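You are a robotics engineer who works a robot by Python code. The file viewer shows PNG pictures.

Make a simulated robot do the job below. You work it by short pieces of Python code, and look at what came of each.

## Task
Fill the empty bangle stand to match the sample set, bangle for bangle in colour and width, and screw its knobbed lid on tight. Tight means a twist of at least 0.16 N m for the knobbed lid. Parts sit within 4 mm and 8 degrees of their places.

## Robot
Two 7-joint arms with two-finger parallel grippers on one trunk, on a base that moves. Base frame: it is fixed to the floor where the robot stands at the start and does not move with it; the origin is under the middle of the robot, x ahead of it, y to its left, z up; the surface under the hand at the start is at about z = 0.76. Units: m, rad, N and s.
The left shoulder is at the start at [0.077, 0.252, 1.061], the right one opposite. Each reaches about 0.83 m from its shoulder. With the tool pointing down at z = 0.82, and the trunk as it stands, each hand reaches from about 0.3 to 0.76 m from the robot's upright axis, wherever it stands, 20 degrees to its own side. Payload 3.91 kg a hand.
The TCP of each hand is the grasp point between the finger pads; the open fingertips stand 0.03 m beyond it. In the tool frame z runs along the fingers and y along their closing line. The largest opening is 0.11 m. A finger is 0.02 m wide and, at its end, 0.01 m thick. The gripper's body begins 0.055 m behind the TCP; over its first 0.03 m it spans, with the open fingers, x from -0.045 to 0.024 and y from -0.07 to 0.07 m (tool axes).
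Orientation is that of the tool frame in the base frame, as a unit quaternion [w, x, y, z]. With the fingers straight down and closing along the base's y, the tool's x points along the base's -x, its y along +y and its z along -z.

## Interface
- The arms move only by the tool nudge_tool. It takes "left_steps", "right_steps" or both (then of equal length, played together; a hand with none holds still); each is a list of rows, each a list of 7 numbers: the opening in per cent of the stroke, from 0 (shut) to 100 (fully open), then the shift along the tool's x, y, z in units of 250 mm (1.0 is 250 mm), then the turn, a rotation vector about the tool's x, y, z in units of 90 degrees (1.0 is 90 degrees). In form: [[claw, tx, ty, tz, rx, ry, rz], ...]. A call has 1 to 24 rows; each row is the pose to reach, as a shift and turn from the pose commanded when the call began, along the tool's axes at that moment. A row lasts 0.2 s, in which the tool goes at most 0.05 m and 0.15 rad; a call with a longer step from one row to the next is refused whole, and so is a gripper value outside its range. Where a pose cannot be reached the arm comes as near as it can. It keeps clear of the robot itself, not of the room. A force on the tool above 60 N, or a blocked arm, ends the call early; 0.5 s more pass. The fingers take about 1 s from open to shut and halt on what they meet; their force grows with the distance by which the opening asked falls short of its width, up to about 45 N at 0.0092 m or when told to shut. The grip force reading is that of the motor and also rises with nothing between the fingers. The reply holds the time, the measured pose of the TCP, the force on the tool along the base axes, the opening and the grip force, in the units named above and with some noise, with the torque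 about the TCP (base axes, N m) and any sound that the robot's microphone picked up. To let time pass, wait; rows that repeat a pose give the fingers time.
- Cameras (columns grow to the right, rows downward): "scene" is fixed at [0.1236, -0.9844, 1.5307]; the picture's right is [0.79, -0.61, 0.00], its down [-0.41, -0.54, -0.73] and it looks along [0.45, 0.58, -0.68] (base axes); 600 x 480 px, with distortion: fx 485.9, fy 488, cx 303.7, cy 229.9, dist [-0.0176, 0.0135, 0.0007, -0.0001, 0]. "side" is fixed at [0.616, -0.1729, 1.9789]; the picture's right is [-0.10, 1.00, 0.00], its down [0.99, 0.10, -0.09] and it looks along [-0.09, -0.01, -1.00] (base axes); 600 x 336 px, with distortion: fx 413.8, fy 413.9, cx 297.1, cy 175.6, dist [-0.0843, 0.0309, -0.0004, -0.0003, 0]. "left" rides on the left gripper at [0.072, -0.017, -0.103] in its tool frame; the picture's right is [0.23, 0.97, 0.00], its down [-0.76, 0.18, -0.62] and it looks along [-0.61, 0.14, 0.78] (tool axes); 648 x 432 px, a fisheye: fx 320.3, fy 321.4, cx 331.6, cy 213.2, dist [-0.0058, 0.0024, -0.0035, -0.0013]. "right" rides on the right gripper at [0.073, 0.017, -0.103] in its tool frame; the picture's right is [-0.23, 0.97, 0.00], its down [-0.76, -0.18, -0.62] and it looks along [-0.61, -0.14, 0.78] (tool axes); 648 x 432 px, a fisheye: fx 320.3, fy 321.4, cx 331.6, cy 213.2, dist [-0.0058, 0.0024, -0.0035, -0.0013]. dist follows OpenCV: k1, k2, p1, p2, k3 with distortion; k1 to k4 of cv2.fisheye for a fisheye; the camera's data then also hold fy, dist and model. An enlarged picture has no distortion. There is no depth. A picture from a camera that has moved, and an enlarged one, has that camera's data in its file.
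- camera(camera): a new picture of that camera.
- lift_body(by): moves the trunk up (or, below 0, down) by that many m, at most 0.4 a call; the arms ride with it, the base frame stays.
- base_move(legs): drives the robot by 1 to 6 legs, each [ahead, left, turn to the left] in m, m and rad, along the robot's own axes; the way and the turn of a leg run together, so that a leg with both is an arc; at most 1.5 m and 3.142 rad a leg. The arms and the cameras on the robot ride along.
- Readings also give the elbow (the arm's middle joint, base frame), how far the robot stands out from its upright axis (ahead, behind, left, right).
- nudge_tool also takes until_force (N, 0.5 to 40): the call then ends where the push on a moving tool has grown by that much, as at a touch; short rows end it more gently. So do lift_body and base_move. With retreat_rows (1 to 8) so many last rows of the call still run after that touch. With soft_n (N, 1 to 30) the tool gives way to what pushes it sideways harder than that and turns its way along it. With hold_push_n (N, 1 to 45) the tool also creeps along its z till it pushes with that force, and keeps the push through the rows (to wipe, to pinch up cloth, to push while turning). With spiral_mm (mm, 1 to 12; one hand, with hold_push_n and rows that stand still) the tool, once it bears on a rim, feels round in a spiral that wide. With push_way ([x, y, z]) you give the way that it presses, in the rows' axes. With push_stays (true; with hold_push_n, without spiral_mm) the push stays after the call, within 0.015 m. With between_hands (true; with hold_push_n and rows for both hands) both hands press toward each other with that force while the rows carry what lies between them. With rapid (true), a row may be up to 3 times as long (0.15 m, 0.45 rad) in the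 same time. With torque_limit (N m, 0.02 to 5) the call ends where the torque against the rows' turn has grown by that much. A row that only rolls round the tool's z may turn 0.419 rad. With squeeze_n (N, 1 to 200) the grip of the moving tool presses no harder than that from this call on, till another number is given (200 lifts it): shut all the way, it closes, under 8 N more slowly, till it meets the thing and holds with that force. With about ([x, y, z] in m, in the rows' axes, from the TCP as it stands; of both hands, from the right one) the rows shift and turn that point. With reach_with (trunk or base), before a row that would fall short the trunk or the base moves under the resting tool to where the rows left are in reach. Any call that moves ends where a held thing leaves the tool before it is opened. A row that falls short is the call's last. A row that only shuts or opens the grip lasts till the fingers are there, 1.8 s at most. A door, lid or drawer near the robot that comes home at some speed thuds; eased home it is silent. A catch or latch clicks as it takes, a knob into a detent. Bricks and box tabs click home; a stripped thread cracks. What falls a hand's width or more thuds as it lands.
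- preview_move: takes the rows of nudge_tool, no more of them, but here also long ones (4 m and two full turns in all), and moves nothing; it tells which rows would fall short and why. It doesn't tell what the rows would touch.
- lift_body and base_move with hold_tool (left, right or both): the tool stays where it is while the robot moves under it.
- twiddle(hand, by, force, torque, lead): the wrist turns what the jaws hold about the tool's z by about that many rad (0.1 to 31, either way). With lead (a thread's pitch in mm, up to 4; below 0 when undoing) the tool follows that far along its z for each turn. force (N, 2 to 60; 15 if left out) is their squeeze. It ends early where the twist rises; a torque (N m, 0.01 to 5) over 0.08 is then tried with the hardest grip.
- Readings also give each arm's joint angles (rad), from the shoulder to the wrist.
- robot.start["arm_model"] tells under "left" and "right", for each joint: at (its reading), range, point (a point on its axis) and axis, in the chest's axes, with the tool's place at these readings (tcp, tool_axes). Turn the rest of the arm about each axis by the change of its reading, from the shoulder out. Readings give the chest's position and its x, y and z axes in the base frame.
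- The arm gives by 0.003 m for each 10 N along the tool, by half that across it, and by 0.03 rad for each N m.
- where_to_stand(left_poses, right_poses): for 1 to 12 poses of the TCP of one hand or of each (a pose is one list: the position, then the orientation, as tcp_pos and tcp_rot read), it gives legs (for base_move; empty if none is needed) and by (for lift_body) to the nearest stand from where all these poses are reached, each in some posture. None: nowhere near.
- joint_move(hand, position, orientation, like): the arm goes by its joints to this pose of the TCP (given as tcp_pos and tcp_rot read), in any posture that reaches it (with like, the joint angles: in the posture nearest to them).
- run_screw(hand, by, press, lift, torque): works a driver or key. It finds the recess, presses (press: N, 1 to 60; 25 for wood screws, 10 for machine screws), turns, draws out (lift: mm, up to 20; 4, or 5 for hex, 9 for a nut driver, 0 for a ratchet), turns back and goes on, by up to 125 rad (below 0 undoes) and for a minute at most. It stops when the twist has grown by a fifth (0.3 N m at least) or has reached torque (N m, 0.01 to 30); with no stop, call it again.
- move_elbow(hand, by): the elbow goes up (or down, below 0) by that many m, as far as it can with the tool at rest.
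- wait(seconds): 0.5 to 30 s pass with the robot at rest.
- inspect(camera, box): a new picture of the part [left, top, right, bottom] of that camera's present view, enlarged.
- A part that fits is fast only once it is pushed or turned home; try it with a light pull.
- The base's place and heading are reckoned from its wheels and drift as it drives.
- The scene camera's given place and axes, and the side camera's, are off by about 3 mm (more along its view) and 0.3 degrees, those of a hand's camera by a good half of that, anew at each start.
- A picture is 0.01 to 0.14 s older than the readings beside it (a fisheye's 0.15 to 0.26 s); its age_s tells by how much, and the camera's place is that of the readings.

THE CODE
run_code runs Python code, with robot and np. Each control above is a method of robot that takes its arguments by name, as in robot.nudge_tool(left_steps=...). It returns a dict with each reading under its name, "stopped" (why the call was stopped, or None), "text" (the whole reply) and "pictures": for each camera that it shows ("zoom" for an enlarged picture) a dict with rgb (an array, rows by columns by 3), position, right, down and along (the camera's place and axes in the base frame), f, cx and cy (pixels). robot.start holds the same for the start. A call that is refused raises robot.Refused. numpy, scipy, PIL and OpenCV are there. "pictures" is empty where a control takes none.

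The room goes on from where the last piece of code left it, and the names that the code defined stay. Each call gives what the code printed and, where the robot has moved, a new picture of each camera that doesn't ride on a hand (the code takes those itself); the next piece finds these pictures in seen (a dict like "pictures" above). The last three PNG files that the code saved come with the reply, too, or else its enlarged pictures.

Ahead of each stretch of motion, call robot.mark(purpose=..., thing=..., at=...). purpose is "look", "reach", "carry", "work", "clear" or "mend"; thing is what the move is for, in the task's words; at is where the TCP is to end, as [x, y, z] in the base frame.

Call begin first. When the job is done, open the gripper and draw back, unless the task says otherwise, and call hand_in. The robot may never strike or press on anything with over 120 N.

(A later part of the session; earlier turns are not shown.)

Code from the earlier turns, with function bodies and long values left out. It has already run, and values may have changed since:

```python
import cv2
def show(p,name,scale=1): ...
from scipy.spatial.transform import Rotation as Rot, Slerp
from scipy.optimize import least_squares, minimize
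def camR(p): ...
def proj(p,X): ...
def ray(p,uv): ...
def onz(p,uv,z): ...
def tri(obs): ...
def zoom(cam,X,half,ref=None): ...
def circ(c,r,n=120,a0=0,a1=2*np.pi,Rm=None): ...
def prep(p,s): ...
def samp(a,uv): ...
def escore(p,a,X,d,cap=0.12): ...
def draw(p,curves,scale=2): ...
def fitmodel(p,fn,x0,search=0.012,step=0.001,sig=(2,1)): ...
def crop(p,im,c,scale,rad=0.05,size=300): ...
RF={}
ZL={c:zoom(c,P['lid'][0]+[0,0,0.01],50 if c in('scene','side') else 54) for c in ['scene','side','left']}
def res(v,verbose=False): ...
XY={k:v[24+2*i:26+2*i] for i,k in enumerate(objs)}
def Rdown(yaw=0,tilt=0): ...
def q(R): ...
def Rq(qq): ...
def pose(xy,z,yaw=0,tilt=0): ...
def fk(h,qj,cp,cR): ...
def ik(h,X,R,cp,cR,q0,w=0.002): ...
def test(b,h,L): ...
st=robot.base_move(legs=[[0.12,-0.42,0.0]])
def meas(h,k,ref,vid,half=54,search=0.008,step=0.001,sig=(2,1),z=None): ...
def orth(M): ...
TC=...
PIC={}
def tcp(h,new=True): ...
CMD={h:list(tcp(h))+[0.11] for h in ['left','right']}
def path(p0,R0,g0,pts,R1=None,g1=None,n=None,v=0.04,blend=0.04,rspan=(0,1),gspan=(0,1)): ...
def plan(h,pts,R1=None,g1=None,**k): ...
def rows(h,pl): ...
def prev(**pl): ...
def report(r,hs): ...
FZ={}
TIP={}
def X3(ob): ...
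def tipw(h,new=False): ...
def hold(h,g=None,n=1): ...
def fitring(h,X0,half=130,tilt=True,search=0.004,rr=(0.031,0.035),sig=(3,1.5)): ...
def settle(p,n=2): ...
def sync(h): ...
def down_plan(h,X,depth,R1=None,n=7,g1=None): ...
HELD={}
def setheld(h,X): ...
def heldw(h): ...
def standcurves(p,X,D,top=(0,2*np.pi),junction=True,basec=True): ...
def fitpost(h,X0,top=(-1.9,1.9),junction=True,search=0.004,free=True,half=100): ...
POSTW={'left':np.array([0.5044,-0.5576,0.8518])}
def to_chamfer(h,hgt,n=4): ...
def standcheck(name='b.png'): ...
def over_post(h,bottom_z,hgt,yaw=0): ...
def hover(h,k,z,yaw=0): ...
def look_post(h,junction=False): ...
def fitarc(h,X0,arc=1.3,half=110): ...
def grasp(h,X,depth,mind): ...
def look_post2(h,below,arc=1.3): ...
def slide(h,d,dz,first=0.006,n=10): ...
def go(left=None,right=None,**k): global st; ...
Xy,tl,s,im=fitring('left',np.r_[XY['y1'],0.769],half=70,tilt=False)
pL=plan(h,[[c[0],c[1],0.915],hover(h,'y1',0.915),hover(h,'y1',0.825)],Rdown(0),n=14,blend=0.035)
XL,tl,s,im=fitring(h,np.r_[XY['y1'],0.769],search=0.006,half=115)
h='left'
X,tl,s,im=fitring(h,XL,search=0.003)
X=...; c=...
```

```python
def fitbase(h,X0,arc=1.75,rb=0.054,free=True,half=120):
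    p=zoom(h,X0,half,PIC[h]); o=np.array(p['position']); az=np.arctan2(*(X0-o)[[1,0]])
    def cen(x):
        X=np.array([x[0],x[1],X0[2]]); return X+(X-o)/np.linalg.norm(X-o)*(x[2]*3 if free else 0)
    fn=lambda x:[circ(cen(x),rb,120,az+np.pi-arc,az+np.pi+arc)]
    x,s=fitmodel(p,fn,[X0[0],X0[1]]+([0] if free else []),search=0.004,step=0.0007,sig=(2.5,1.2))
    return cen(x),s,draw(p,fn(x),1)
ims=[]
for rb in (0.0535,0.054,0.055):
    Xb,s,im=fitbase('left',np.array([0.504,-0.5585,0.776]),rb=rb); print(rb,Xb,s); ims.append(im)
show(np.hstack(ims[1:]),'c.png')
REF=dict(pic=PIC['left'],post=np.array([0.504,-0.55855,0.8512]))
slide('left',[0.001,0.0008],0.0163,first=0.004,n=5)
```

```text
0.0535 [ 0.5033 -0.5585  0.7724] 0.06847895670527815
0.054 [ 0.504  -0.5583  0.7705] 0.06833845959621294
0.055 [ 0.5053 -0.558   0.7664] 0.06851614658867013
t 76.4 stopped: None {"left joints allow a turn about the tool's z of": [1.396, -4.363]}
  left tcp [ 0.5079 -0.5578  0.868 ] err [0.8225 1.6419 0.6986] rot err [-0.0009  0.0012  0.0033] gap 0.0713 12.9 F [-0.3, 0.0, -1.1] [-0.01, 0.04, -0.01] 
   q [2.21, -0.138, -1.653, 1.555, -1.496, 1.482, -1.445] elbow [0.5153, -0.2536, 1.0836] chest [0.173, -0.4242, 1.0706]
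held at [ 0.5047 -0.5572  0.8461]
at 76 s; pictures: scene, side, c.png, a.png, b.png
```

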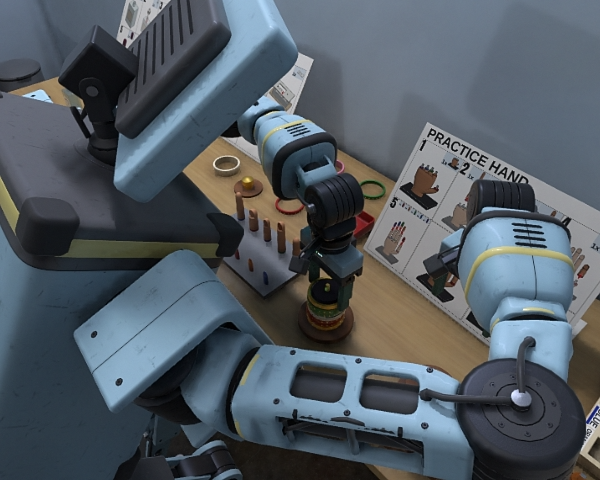

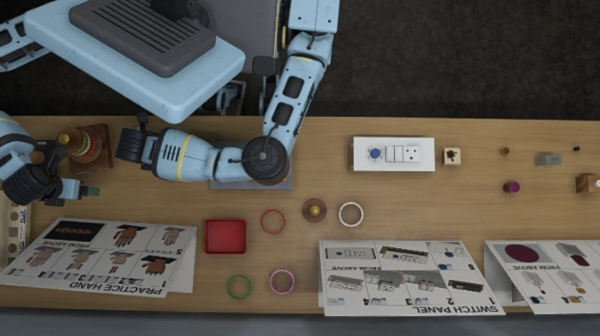

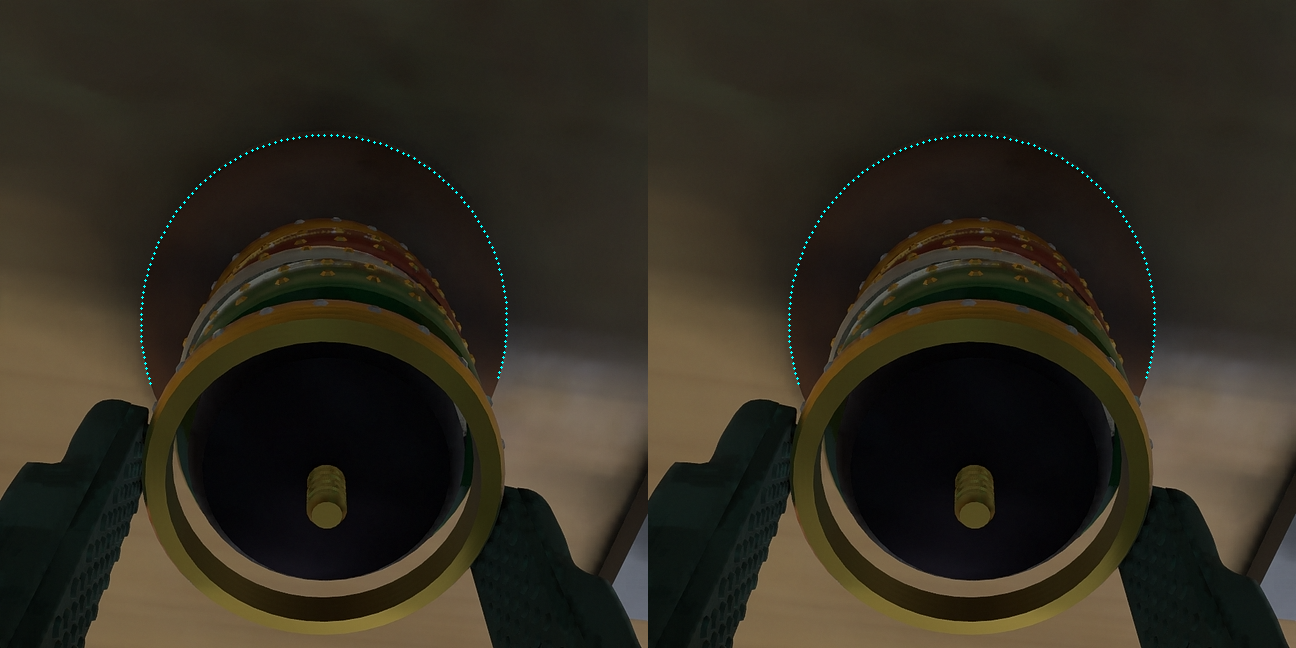

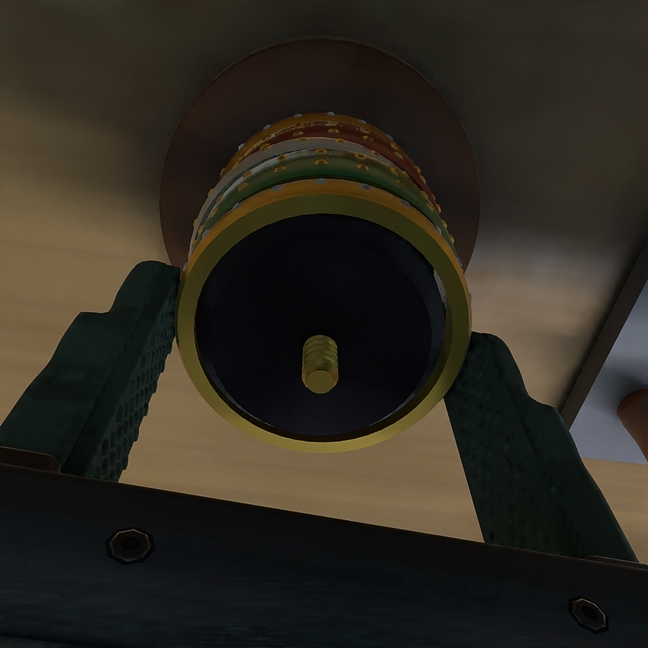

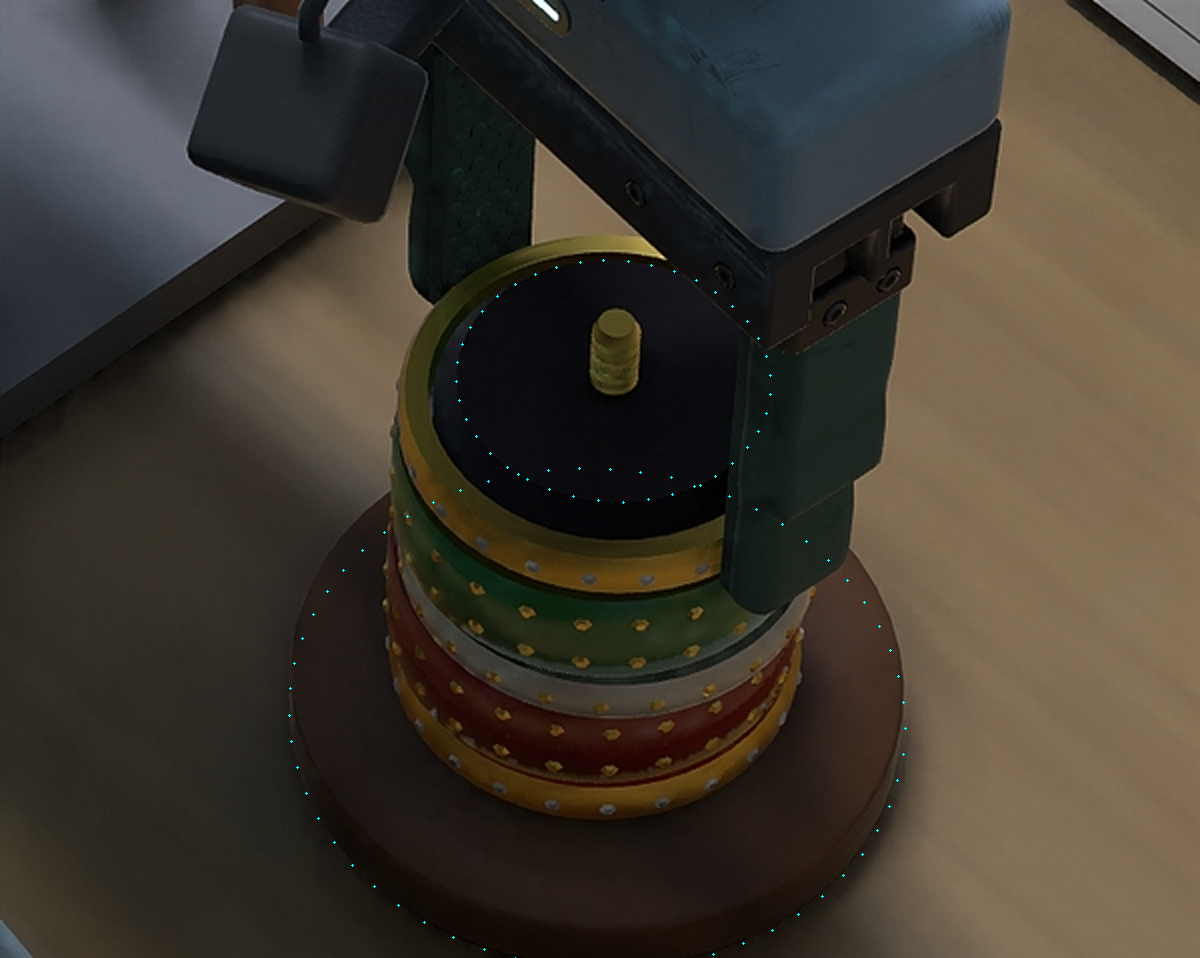

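```python
h='left'; XY['lid']=np.array([0.608,-0.1228])
robot.mark(purpose='clear',thing='narrow yellow bangle',at=[0.508,-0.558,0.93])
sync(h); go(left=hold(h,0.09))
Xt,tl,s,im=fitring(h,heldw(h),search=0.002); print('top ring',Xt,tl,s)
XP,s,im2=fitpost(h,POSTW[h],junction=False,top=(0,2*np.pi)); print('post',XP,s,XP-Xt)
Xb,s,im3=fitbase(h,np.array([0.504,-0.5585,0.7705])); print('base',Xb,s,XP-Xb); REF2=dict(ring=Xt,post=XP,base=Xb)
sync(h); c=CMD[h][0]
pL=plan(h,[[c[0],c[1],0.935],[0.608,-0.1228,0.935],[0.608,-0.1228,0.845]],Rdown(90),0.052,n=20,blend=[0.04,0.06],rspan=(0.08,0.95),gspan=(0.15,0.7))
prev(left=pL)
robot.mark(purpose='reach',thing='knobbed lid',at=[0.608,-0.123,0.80])
go(left=settle(pL))
XLid,tl,s,im4=fitring(h,np.r_[XY['lid'],0.765],search=0.006,half=115,rr=(0.037,),tilt=False); print(XLid,s,XLid-tipw(h))
show(np.hstack([im,im2,im4]),'a.png'); ST5=standcheck()
p0,R=tcp(h); row=[]
for sgn in (-1,1):
    g=st[h+'_finger_gap']/2
    p=zoom(h,p0+R.apply([0,sgn*g,0.028]),40,PIC[h]); FZ['l2',sgn]=p
    row.append((255*(p['rgb']/255)**0.6).astype(np.uint8))
show(np.hstack(row),'c.png'); G2=st['left_finger_gap']
```

```text
t 77.0 stopped: None {'left_mean force': [-0.12, -0.01, -0.08], 'right_mean force': [0.18, 0.02, 0.01], "left joints allow a turn about the tool's z of": [1.396, -4.363]}
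  left tcp [ 0.5081 -0.5578  0.8683] err [ 0.2453 -0.0062  0.3555] rot err [-0.0001  0.0006 -0.0124] gap 0.0902 0.0 F [0.0, 0.7, -0.1] [0.0, -0.01, -0.01] 
   q [2.208, -0.138, -1.653, 1.555, -1.496, 1.482, -1.456] elbow [0.5153, -0.2536, 1.0836] chest [0.1731, -0.4242, 1.0706]
top ring [ 0.5046 -0.5573  0.8455] [-0.0017  0.0152] 0.19326553305023697
post [ 0.5038 -0.5582  0.8525] 0.15804836033393244 [-0.0008 -0.0009  0.0069]
base [ 0.5035 -0.5581  0.772 ] 0.06667088464032685 [ 0.0002 -0.0001  0.0805]
every row is in reach
t 81.5 stopped: None {'left_mean force': [0.29, 0.03, -0.07], 'right_mean force': [0.09, -0.15, -0.01], "left joints allow a turn about the tool's z of": [2.269, -3.665]}
  left tcp [ 0.607  -0.1235  0.8447] err [-1.0036 -0.7231 -0.3121] rot err [-0.0041 -0.001   0.0001] gap 0.051 0.1 F [-0.5, 0.0, 0.6] [0.02, 0.01, -0.01] 
   q [2.192, 1.03, -1.74, 1.913, -1.58, 1.449, -0.681] elbow [0.391, 0.0974, 1.0714] chest [0.172, -0.425, 1.0745]
[ 0.6108 -0.1274  0.7663] 0.07463589317982358 [ 0.0041 -0.0013 -0.0509]
at 82 s; pictures: scene, side, a.png, b.png, c.png
```

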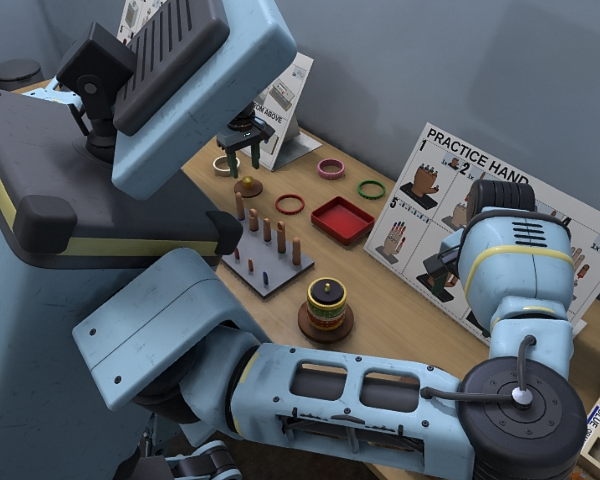

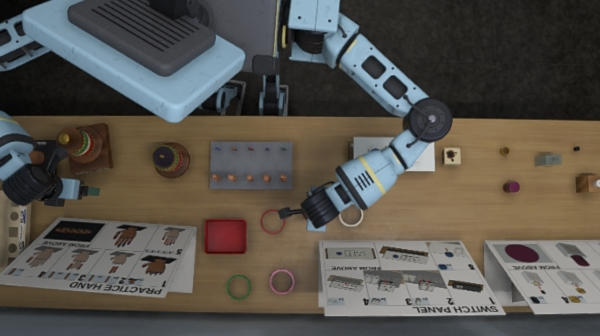

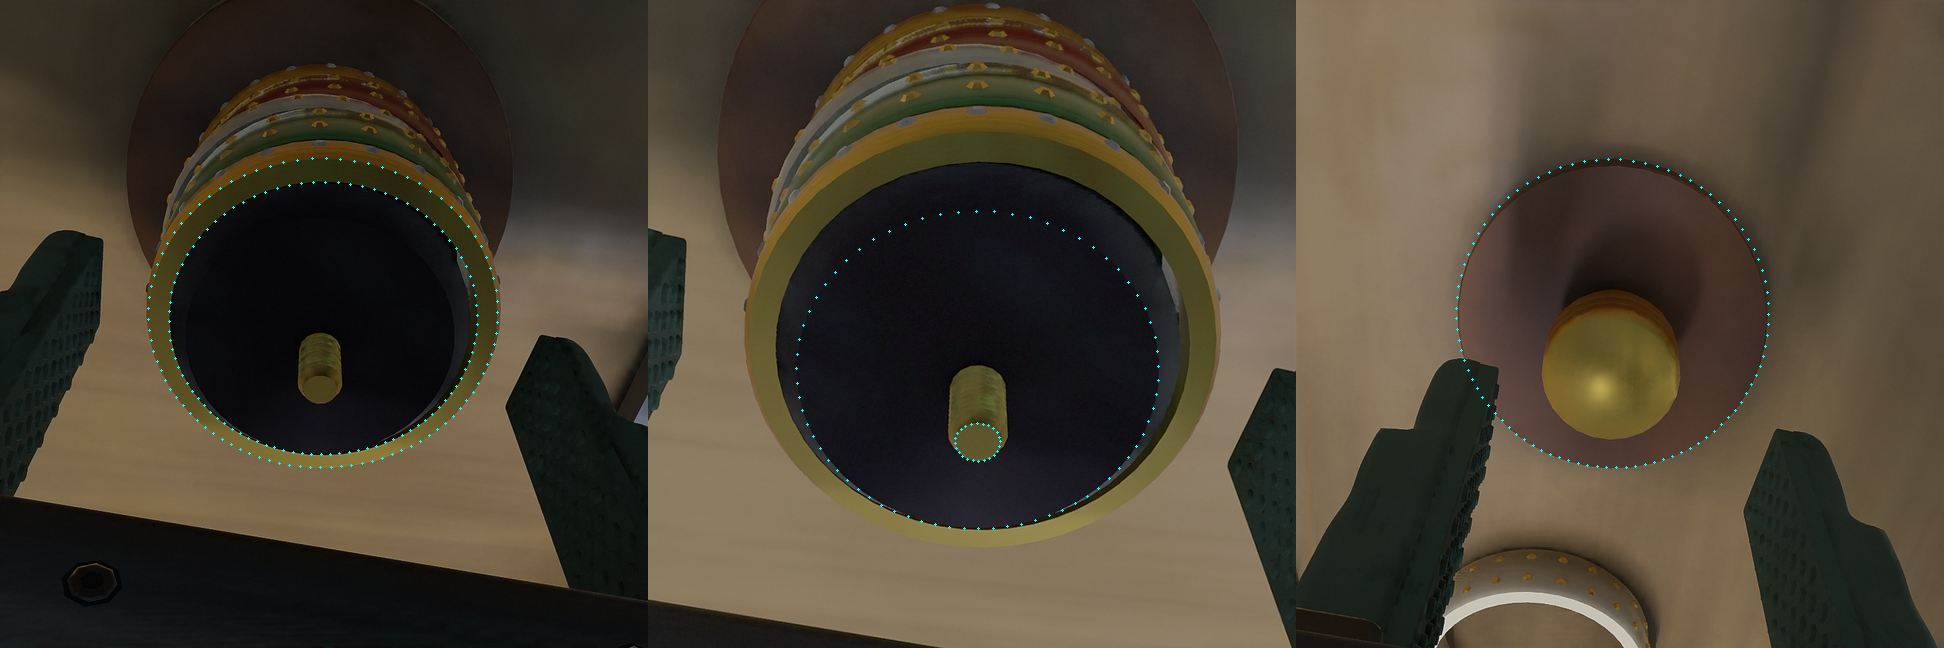

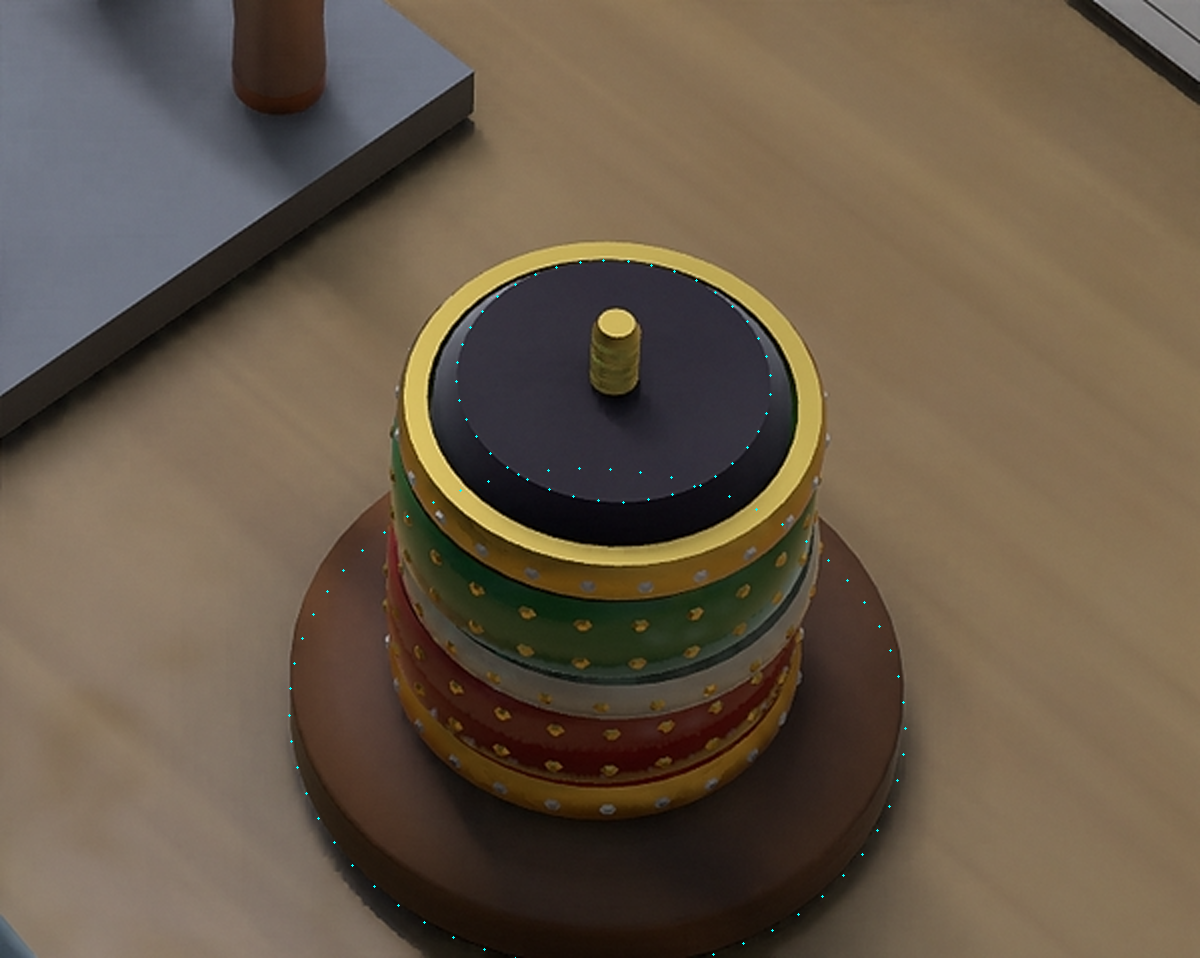

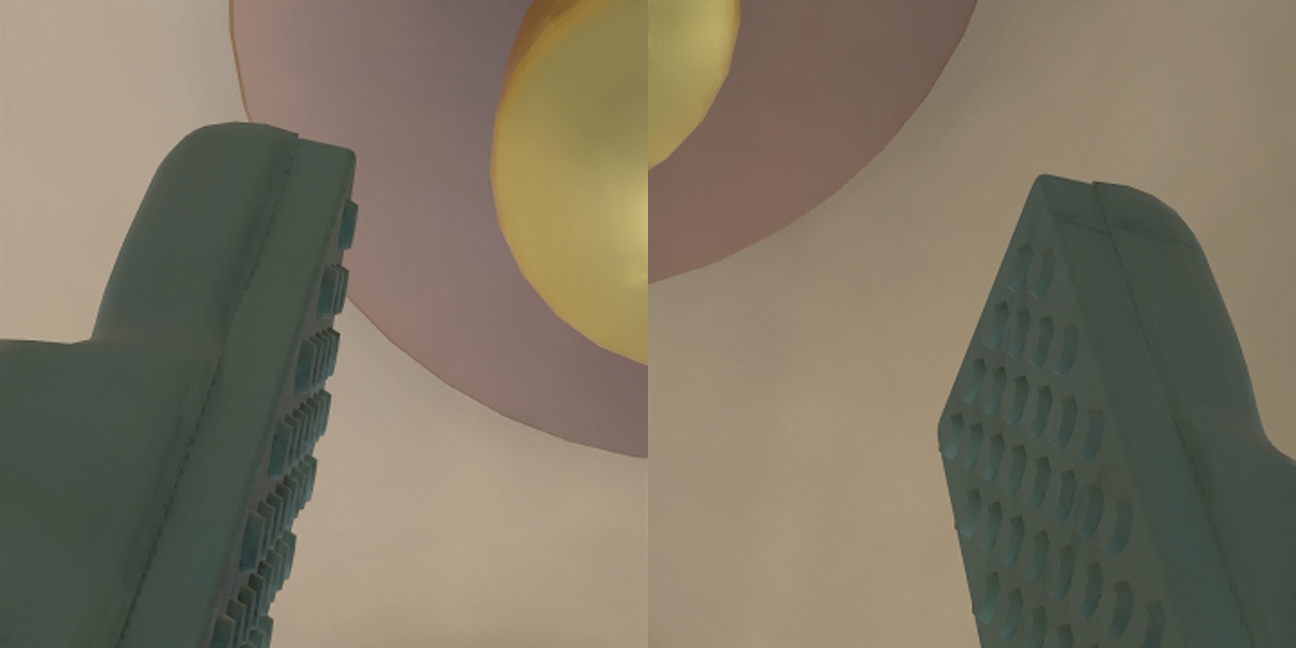

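```python
def toolpose(h,p):
    R=Rot.from_matrix(orth(camR(p).T@TC[h][1])); return np.array(p['position'])-R.apply(TC[h][0]),R
data=[(FZ['left',-1],-1,0.0909,1,(357,159)),(FZ['left',-1],-1,0.0909,-1,(346,432)),(FZ['left',1],1,0.0909,1,(1039-648,179)),(FZ['left',1],1,0.0909,-1,(921-648,421)),
(FZ['l2',-1],-1,G2,1,(357,150)),(FZ['l2',1],1,G2,1,(1040-648,172)),(FZ['l2',1],1,G2,-1,(936-648,431))]
def f(v):
    out=[]
    for p,s,g,e,uv in data:
        p0,R=toolpose('left',p); out+=list(proj(p,p0+R.apply([v[0]+e*v[3],v[1]+s*(g/2+v[4]),v[2]]))[0]-uv)
    return np.array(out)
o=least_squares(f,[0,0,0.03,0.01,0],x_scale=0.001); print(o.x,o.fun); TIP2=o.x[:3]
def fitlid(h,X0,r_=0.0365,th=0.005,search=0.004,half=125,arc=np.pi,tilt=False):
    p=zoom(h,X0,half,PIC[h]); o=np.array(p['position']); az=np.arctan2(*(X0-o)[[1,0]])
    p=dict(p); p['rgb']=(255*(p['rgb']/255)**0.7).astype(np.uint8)
    def cen(x):
        X=np.array([x[0],x[1],X0[2]]); return X+(X-o)/np.linalg.norm(X-o)*x[2]*3
    def rot(x): return Rot.from_rotvec([x[3]*20,x[4]*20,0]).as_matrix() if tilt else None
    fn=lambda x:[circ(cen(x),r_,60,az+np.pi-arc,az+np.pi,rot(x)),circ(cen(x),r_,60,az+np.pi,az+np.pi+arc,rot(x)),circ(cen(x)-[0,0,th],r_,30,az+np.pi-0.8,az+np.pi+0.8,rot(x))]
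    x,s=fitmodel(p,fn,[X0[0],X0[1],0]+([0,0] if tilt else []),search=search,step=0.0005,sig=(1.8,1.0))
    if tilt: print('tilt',x[3:]*20)
    return cen(x),s,draw(p,fn(x),2)
for th in (0.004,0.005,0.006):
    X,s,im=fitlid('left',np.array([0.6108,-0.127,0.7665]),th=th,search=0.002); print(th,X,s)
    if th==0.005: show(im,'a.png'); XLid=X
Xw,tl,s,im=fitring('left',np.array([0.607,-0.016,0.78]),search=0.01,half=90,tilt=False); print('wide white',Xw,s)
p=ZL['scene']; x,zz=RF['lid','scene']; c=np.r_[x[:2],zz]
show(crop(p,draw(p,[circ(c,0.0365),circ(c-[0,0,0.005],0.0365),circ(c,0.011,30),circ(c+[0,0,0.012],0.015,30),circ(c+[0,0,0.024],0.015,30)],4),c+[0,0,0.01],4,0.045,800),'b.png')
```

```text
[0.0009 0.0007 0.0305 0.0098 0.001 ] [-0.012   1.3175 -0.921   3.6849  0.4848 -1.6469  0.4086 -2.1374 -0.2887  0.8946 -0.8887 -1.0411  1.327  -1.2353]
0.004 [ 0.6109 -0.1276  0.7679] 0.20016727657375047
0.005 [ 0.6109 -0.1274  0.7677] 0.19940595313001694
0.006 [ 0.6109 -0.1273  0.7676] 0.19433377501782126
wide white [ 0.6116 -0.0179  0.7768] 0.1057914341665367
at 82 s; pictures: a.png, b.png
```

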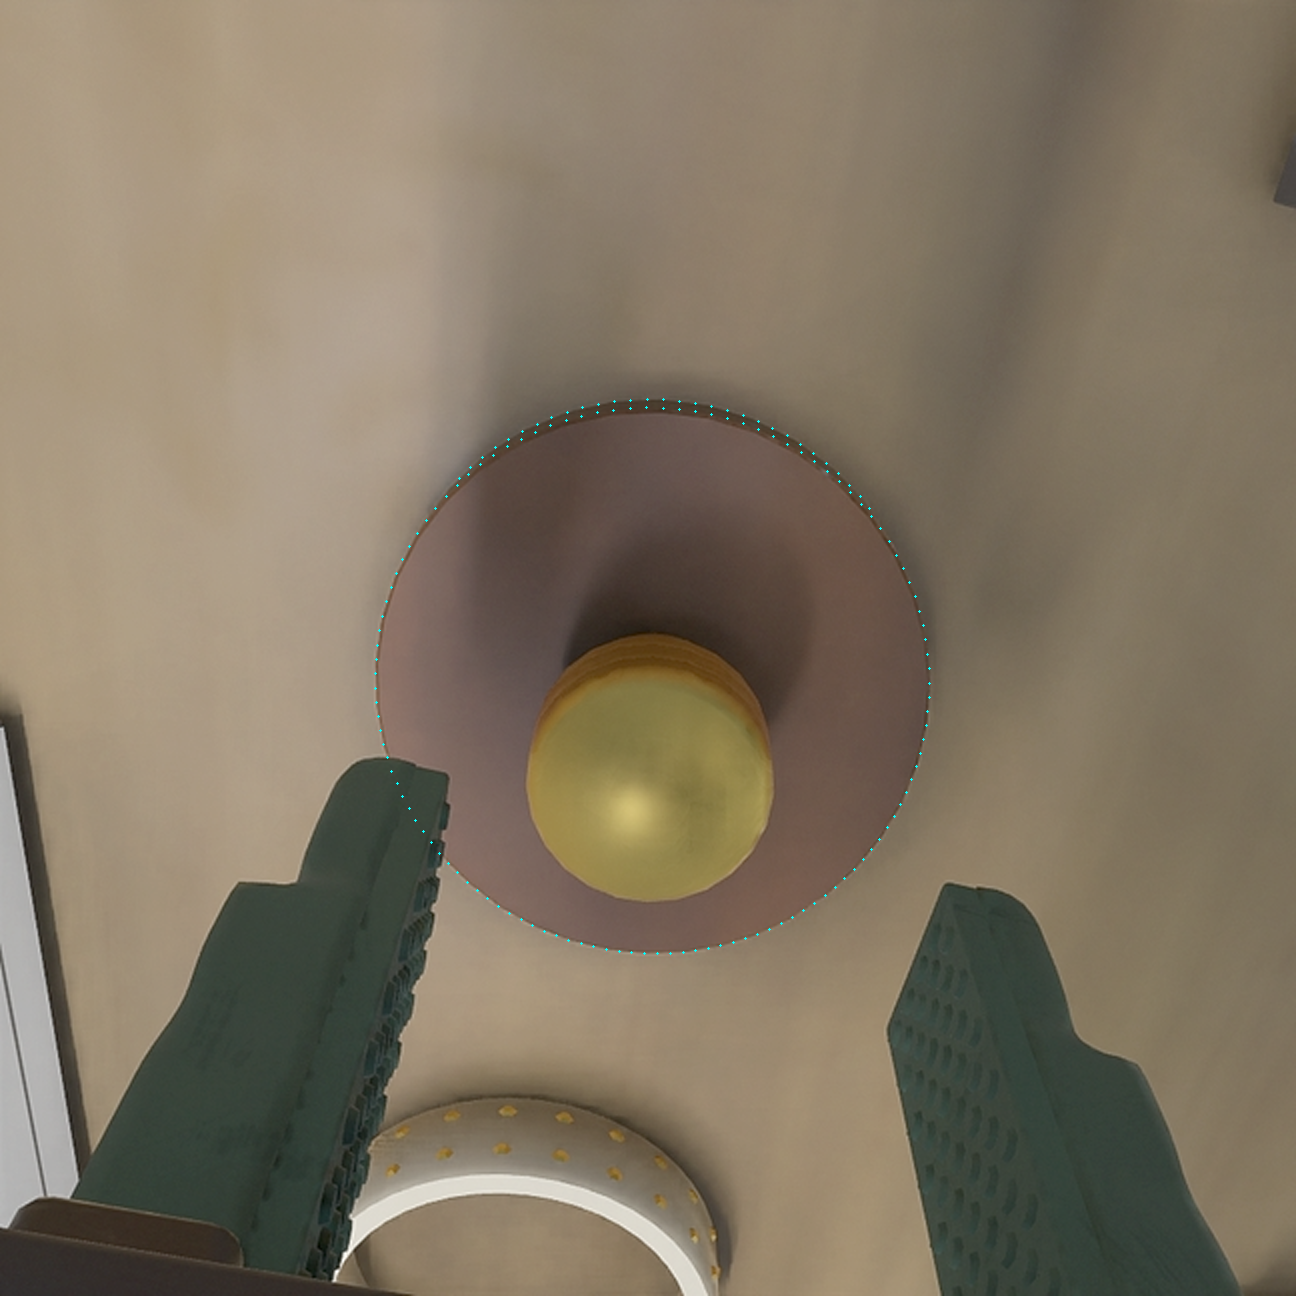

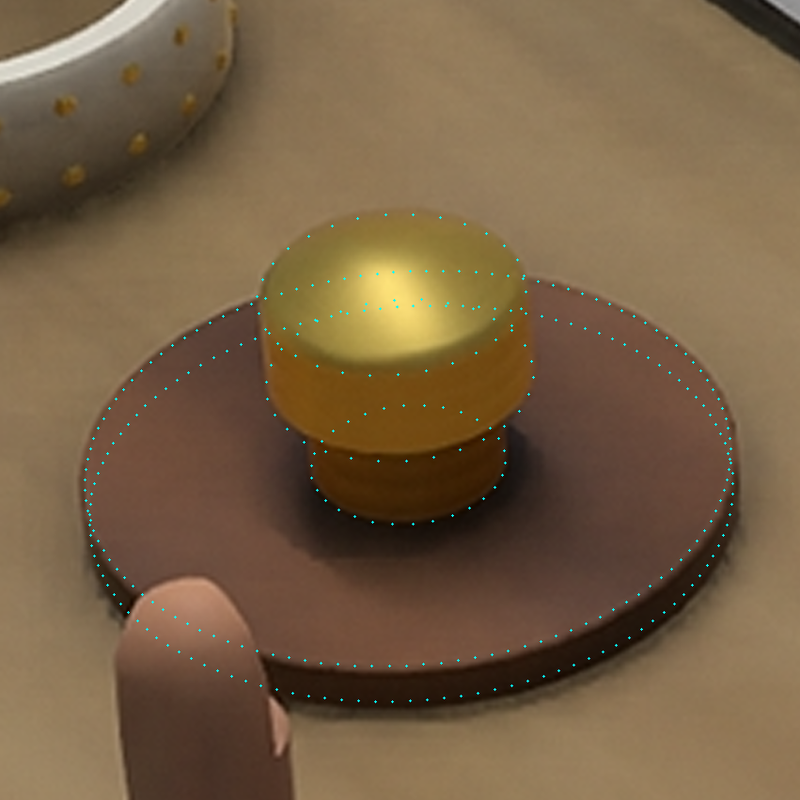

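```python
h='left'; TIP[h]=TIP2
XLid,s,im=fitlid(h,np.array([0.6108,-0.1264,0.7652]),r_=0.037,search=0.002); print(XLid,s,XLid-tipw(h))
go(left=settle(down_plan(h,XLid+[0,0,0.028],0.022,Rdown(90),n=7),1),until_force=6)
XLid,s,im=fitlid(h,XLid,r_=0.037,search=0.003,half=135); print(XLid,s,XLid-tipw(h)); show(im,'a.png')
```

```text
[ 0.6108 -0.1265  0.7653] 0.19850389198120083 [ 0.0044 -0.002  -0.0489]
t 83.8 stopped: None {"left joints allow a turn about the tool's z of": [2.269, -3.665]}
  left tcp [ 0.6111 -0.124   0.8021] err [-0.3028  1.5031  0.351 ] rot err [-0.0016  0.0008  0.0011] gap 0.051 0.2 F [0.2, 0.8, -0.3] [-0.01, 0.03, -0.03] 
   q [2.108, 1.004, -1.763, 1.873, -1.644, 1.372, -0.686] elbow [0.3964, 0.0909, 1.0526] chest [0.172, -0.4249, 1.0745]
[ 0.6097 -0.1251  0.7637] 0.17353933588365247 [-0.0007 -0.0001 -0.0079]
at 84 s; pictures: scene, side, a.png
```

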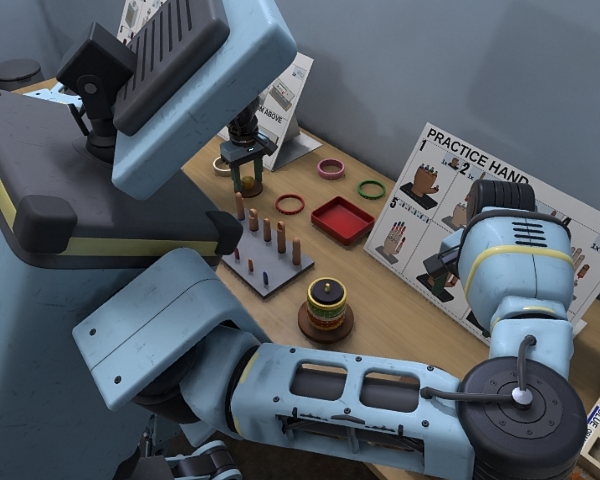

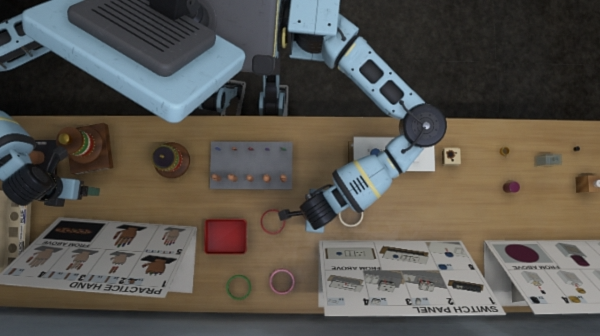

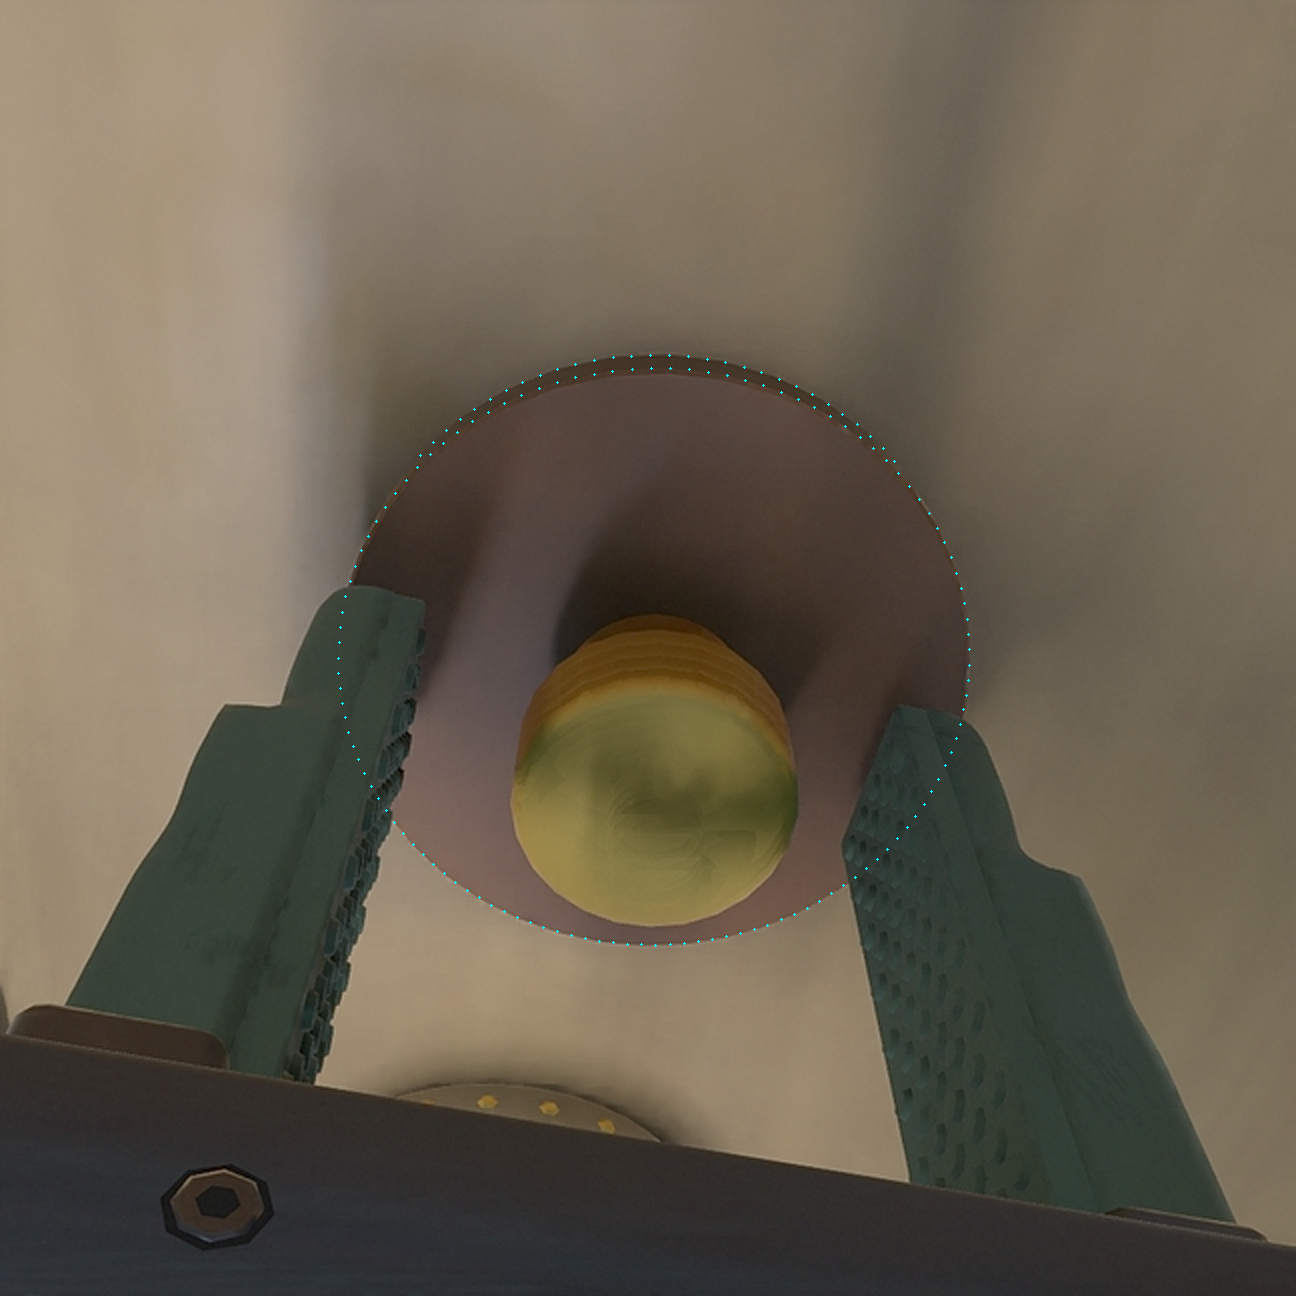

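```python
h='left'; sync(h); go(left=hold(h,0.0),squeeze_n=30)
XLid,s,im=fitlid(h,XLid,r_=0.037,search=0.002,half=135); print(XLid,s,XLid-tipw(h)); show(im,'a.png',0.6); setheld(h,XLid); print(HELD[h])
sync(h); c=CMD[h][0]
for yaw in (150,165,180):
    T=over_post(h,0.8695,0.005,yaw)
    pL=plan(h,[[c[0],c[1],0.935],[T[0],T[1],0.935],T],Rdown(yaw),n=21,blend=[0.06,0.02],rspan=(0.1,0.95)); print(yaw,T); prev(left=pL)
```

```text
t 85.1 stopped: None {'left_mean force': [-0.13, -0.03, -0.15], 'right_mean force': [0.04, 0.13, -0.12], "left joints allow a turn about the tool's z of": [2.269, -3.665]}
  left tcp [ 0.6116 -0.124   0.8019] err [ 0.4625 -0.0382 -0.1569] rot err [0.0036 0.0045 0.0065] gap 0.0287 26.1 F [0.0, -0.3, 0.1] [0.0, 0.03, 0.0] 
   q [2.108, 0.998, -1.763, 1.866, -1.642, 1.379, -0.679] elbow [0.3974, 0.0877, 1.0543] chest [0.172, -0.425, 1.0745]
[ 0.611  -0.1249  0.7652] 0.17755145403997485 [ 0.0003 -0.0001 -0.0063]
[0.001  0.0004 0.0367]
150 [ 0.5039 -0.5579  0.9112]
every row is in reach
165 [ 0.5037 -0.5581  0.9112]
every row is in reach
180 [ 0.5035 -0.5583  0.9112]
every row is in reach
at 85 s; pictures: scene, side, a.png
```

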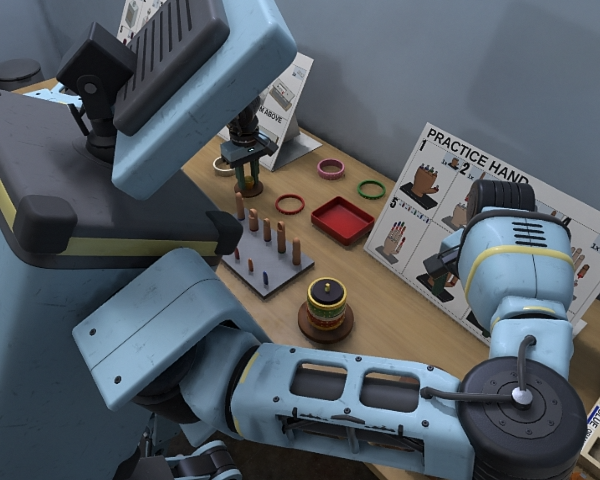

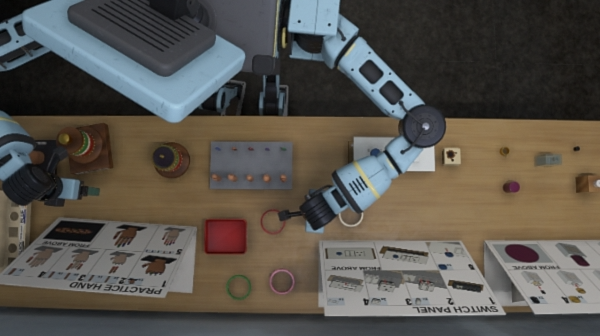

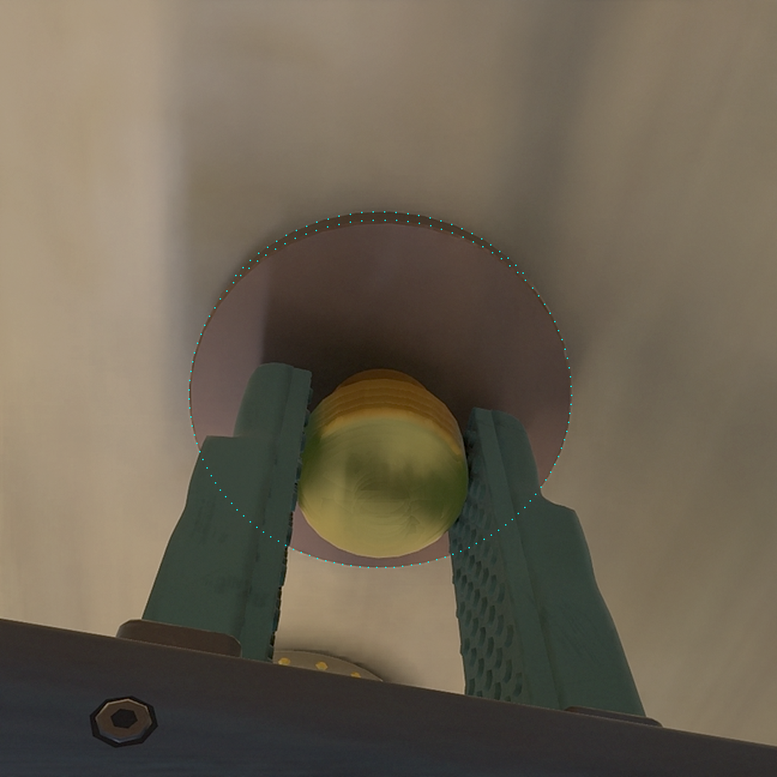

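```python
h='left'; T=np.array([0.5053,-0.5589,0.913])
pL=plan(h,[[c[0],c[1],0.935],[T[0],T[1],0.935],T],Rdown(180),n=21,blend=[0.06,0.02],rspan=(0.1,0.95))
robot.mark(purpose='carry',thing='knobbed lid',at=[0.5053,-0.5589,0.90])
go(left=settle(pL,3))
XLid,s,im=fitlid(h,heldw(h),r_=0.037,search=0.001,half=135); print('lid',XLid,s,XLid-tipw(h))
Xb,s,im3=fitbase(h,np.array([0.506,-0.5595,0.771]),arc=1.6); print('base',Xb,s,Xb-XLid)
Xb2,s,_=fitbase(h,np.array([0.506,-0.5595,0.771]),arc=1.6,free=False); print('base fixed z',Xb2,s,Xb2-XLid)
Xr,s,im2=fitarc(h,np.array([0.507,-0.5585,0.845]),arc=1.0); print('top ring',Xr,s,Xr-XLid)
show(np.hstack([cv2.resize(im,(648,648)),im2,im3]),'a.png'); ST6=standcheck(); show(PIC[h],'c.png',1.5)
```

```text
t 90.0 stopped: None {'left_mean force': [0.22, 0.25, -0.46], 'right_mean force': [0.26, 0.13, -0.38], "left joints allow a turn about the tool's z of": [4.712, -1.222]}
  left tcp [ 0.5046 -0.5575  0.9152] err [-0.6708  1.4029  2.2416] rot err [ 0.0051 -0.0038 -0.0039] gap 0.0287 26.3 F [1.1, -0.1, -1.4] [0.03, 0.01, 0.0] 
   q [2.391, -0.147, -1.689, 1.555, -1.312, 1.428, 1.67] elbow [0.5011, -0.2523, 1.1428] chest [0.173, -0.4243, 1.073]
lid [ 0.5073 -0.5568  0.8801] 0.15139808501417573 [ 0.0016  0.0012 -0.0047]
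base [ 0.507  -0.5585  0.7731] 0.07874245901322068 [-0.0002 -0.0017 -0.107 ]
base fixed z [ 0.507  -0.5585  0.771 ] 0.07271184429248007 [-0.0002 -0.0017 -0.1091]
top ring [ 0.507  -0.5576  0.8448] 0.14246534042701273 [-0.0002 -0.0007 -0.0353]
at 90 s; pictures: scene, side, a.png, b.png, c.png
```

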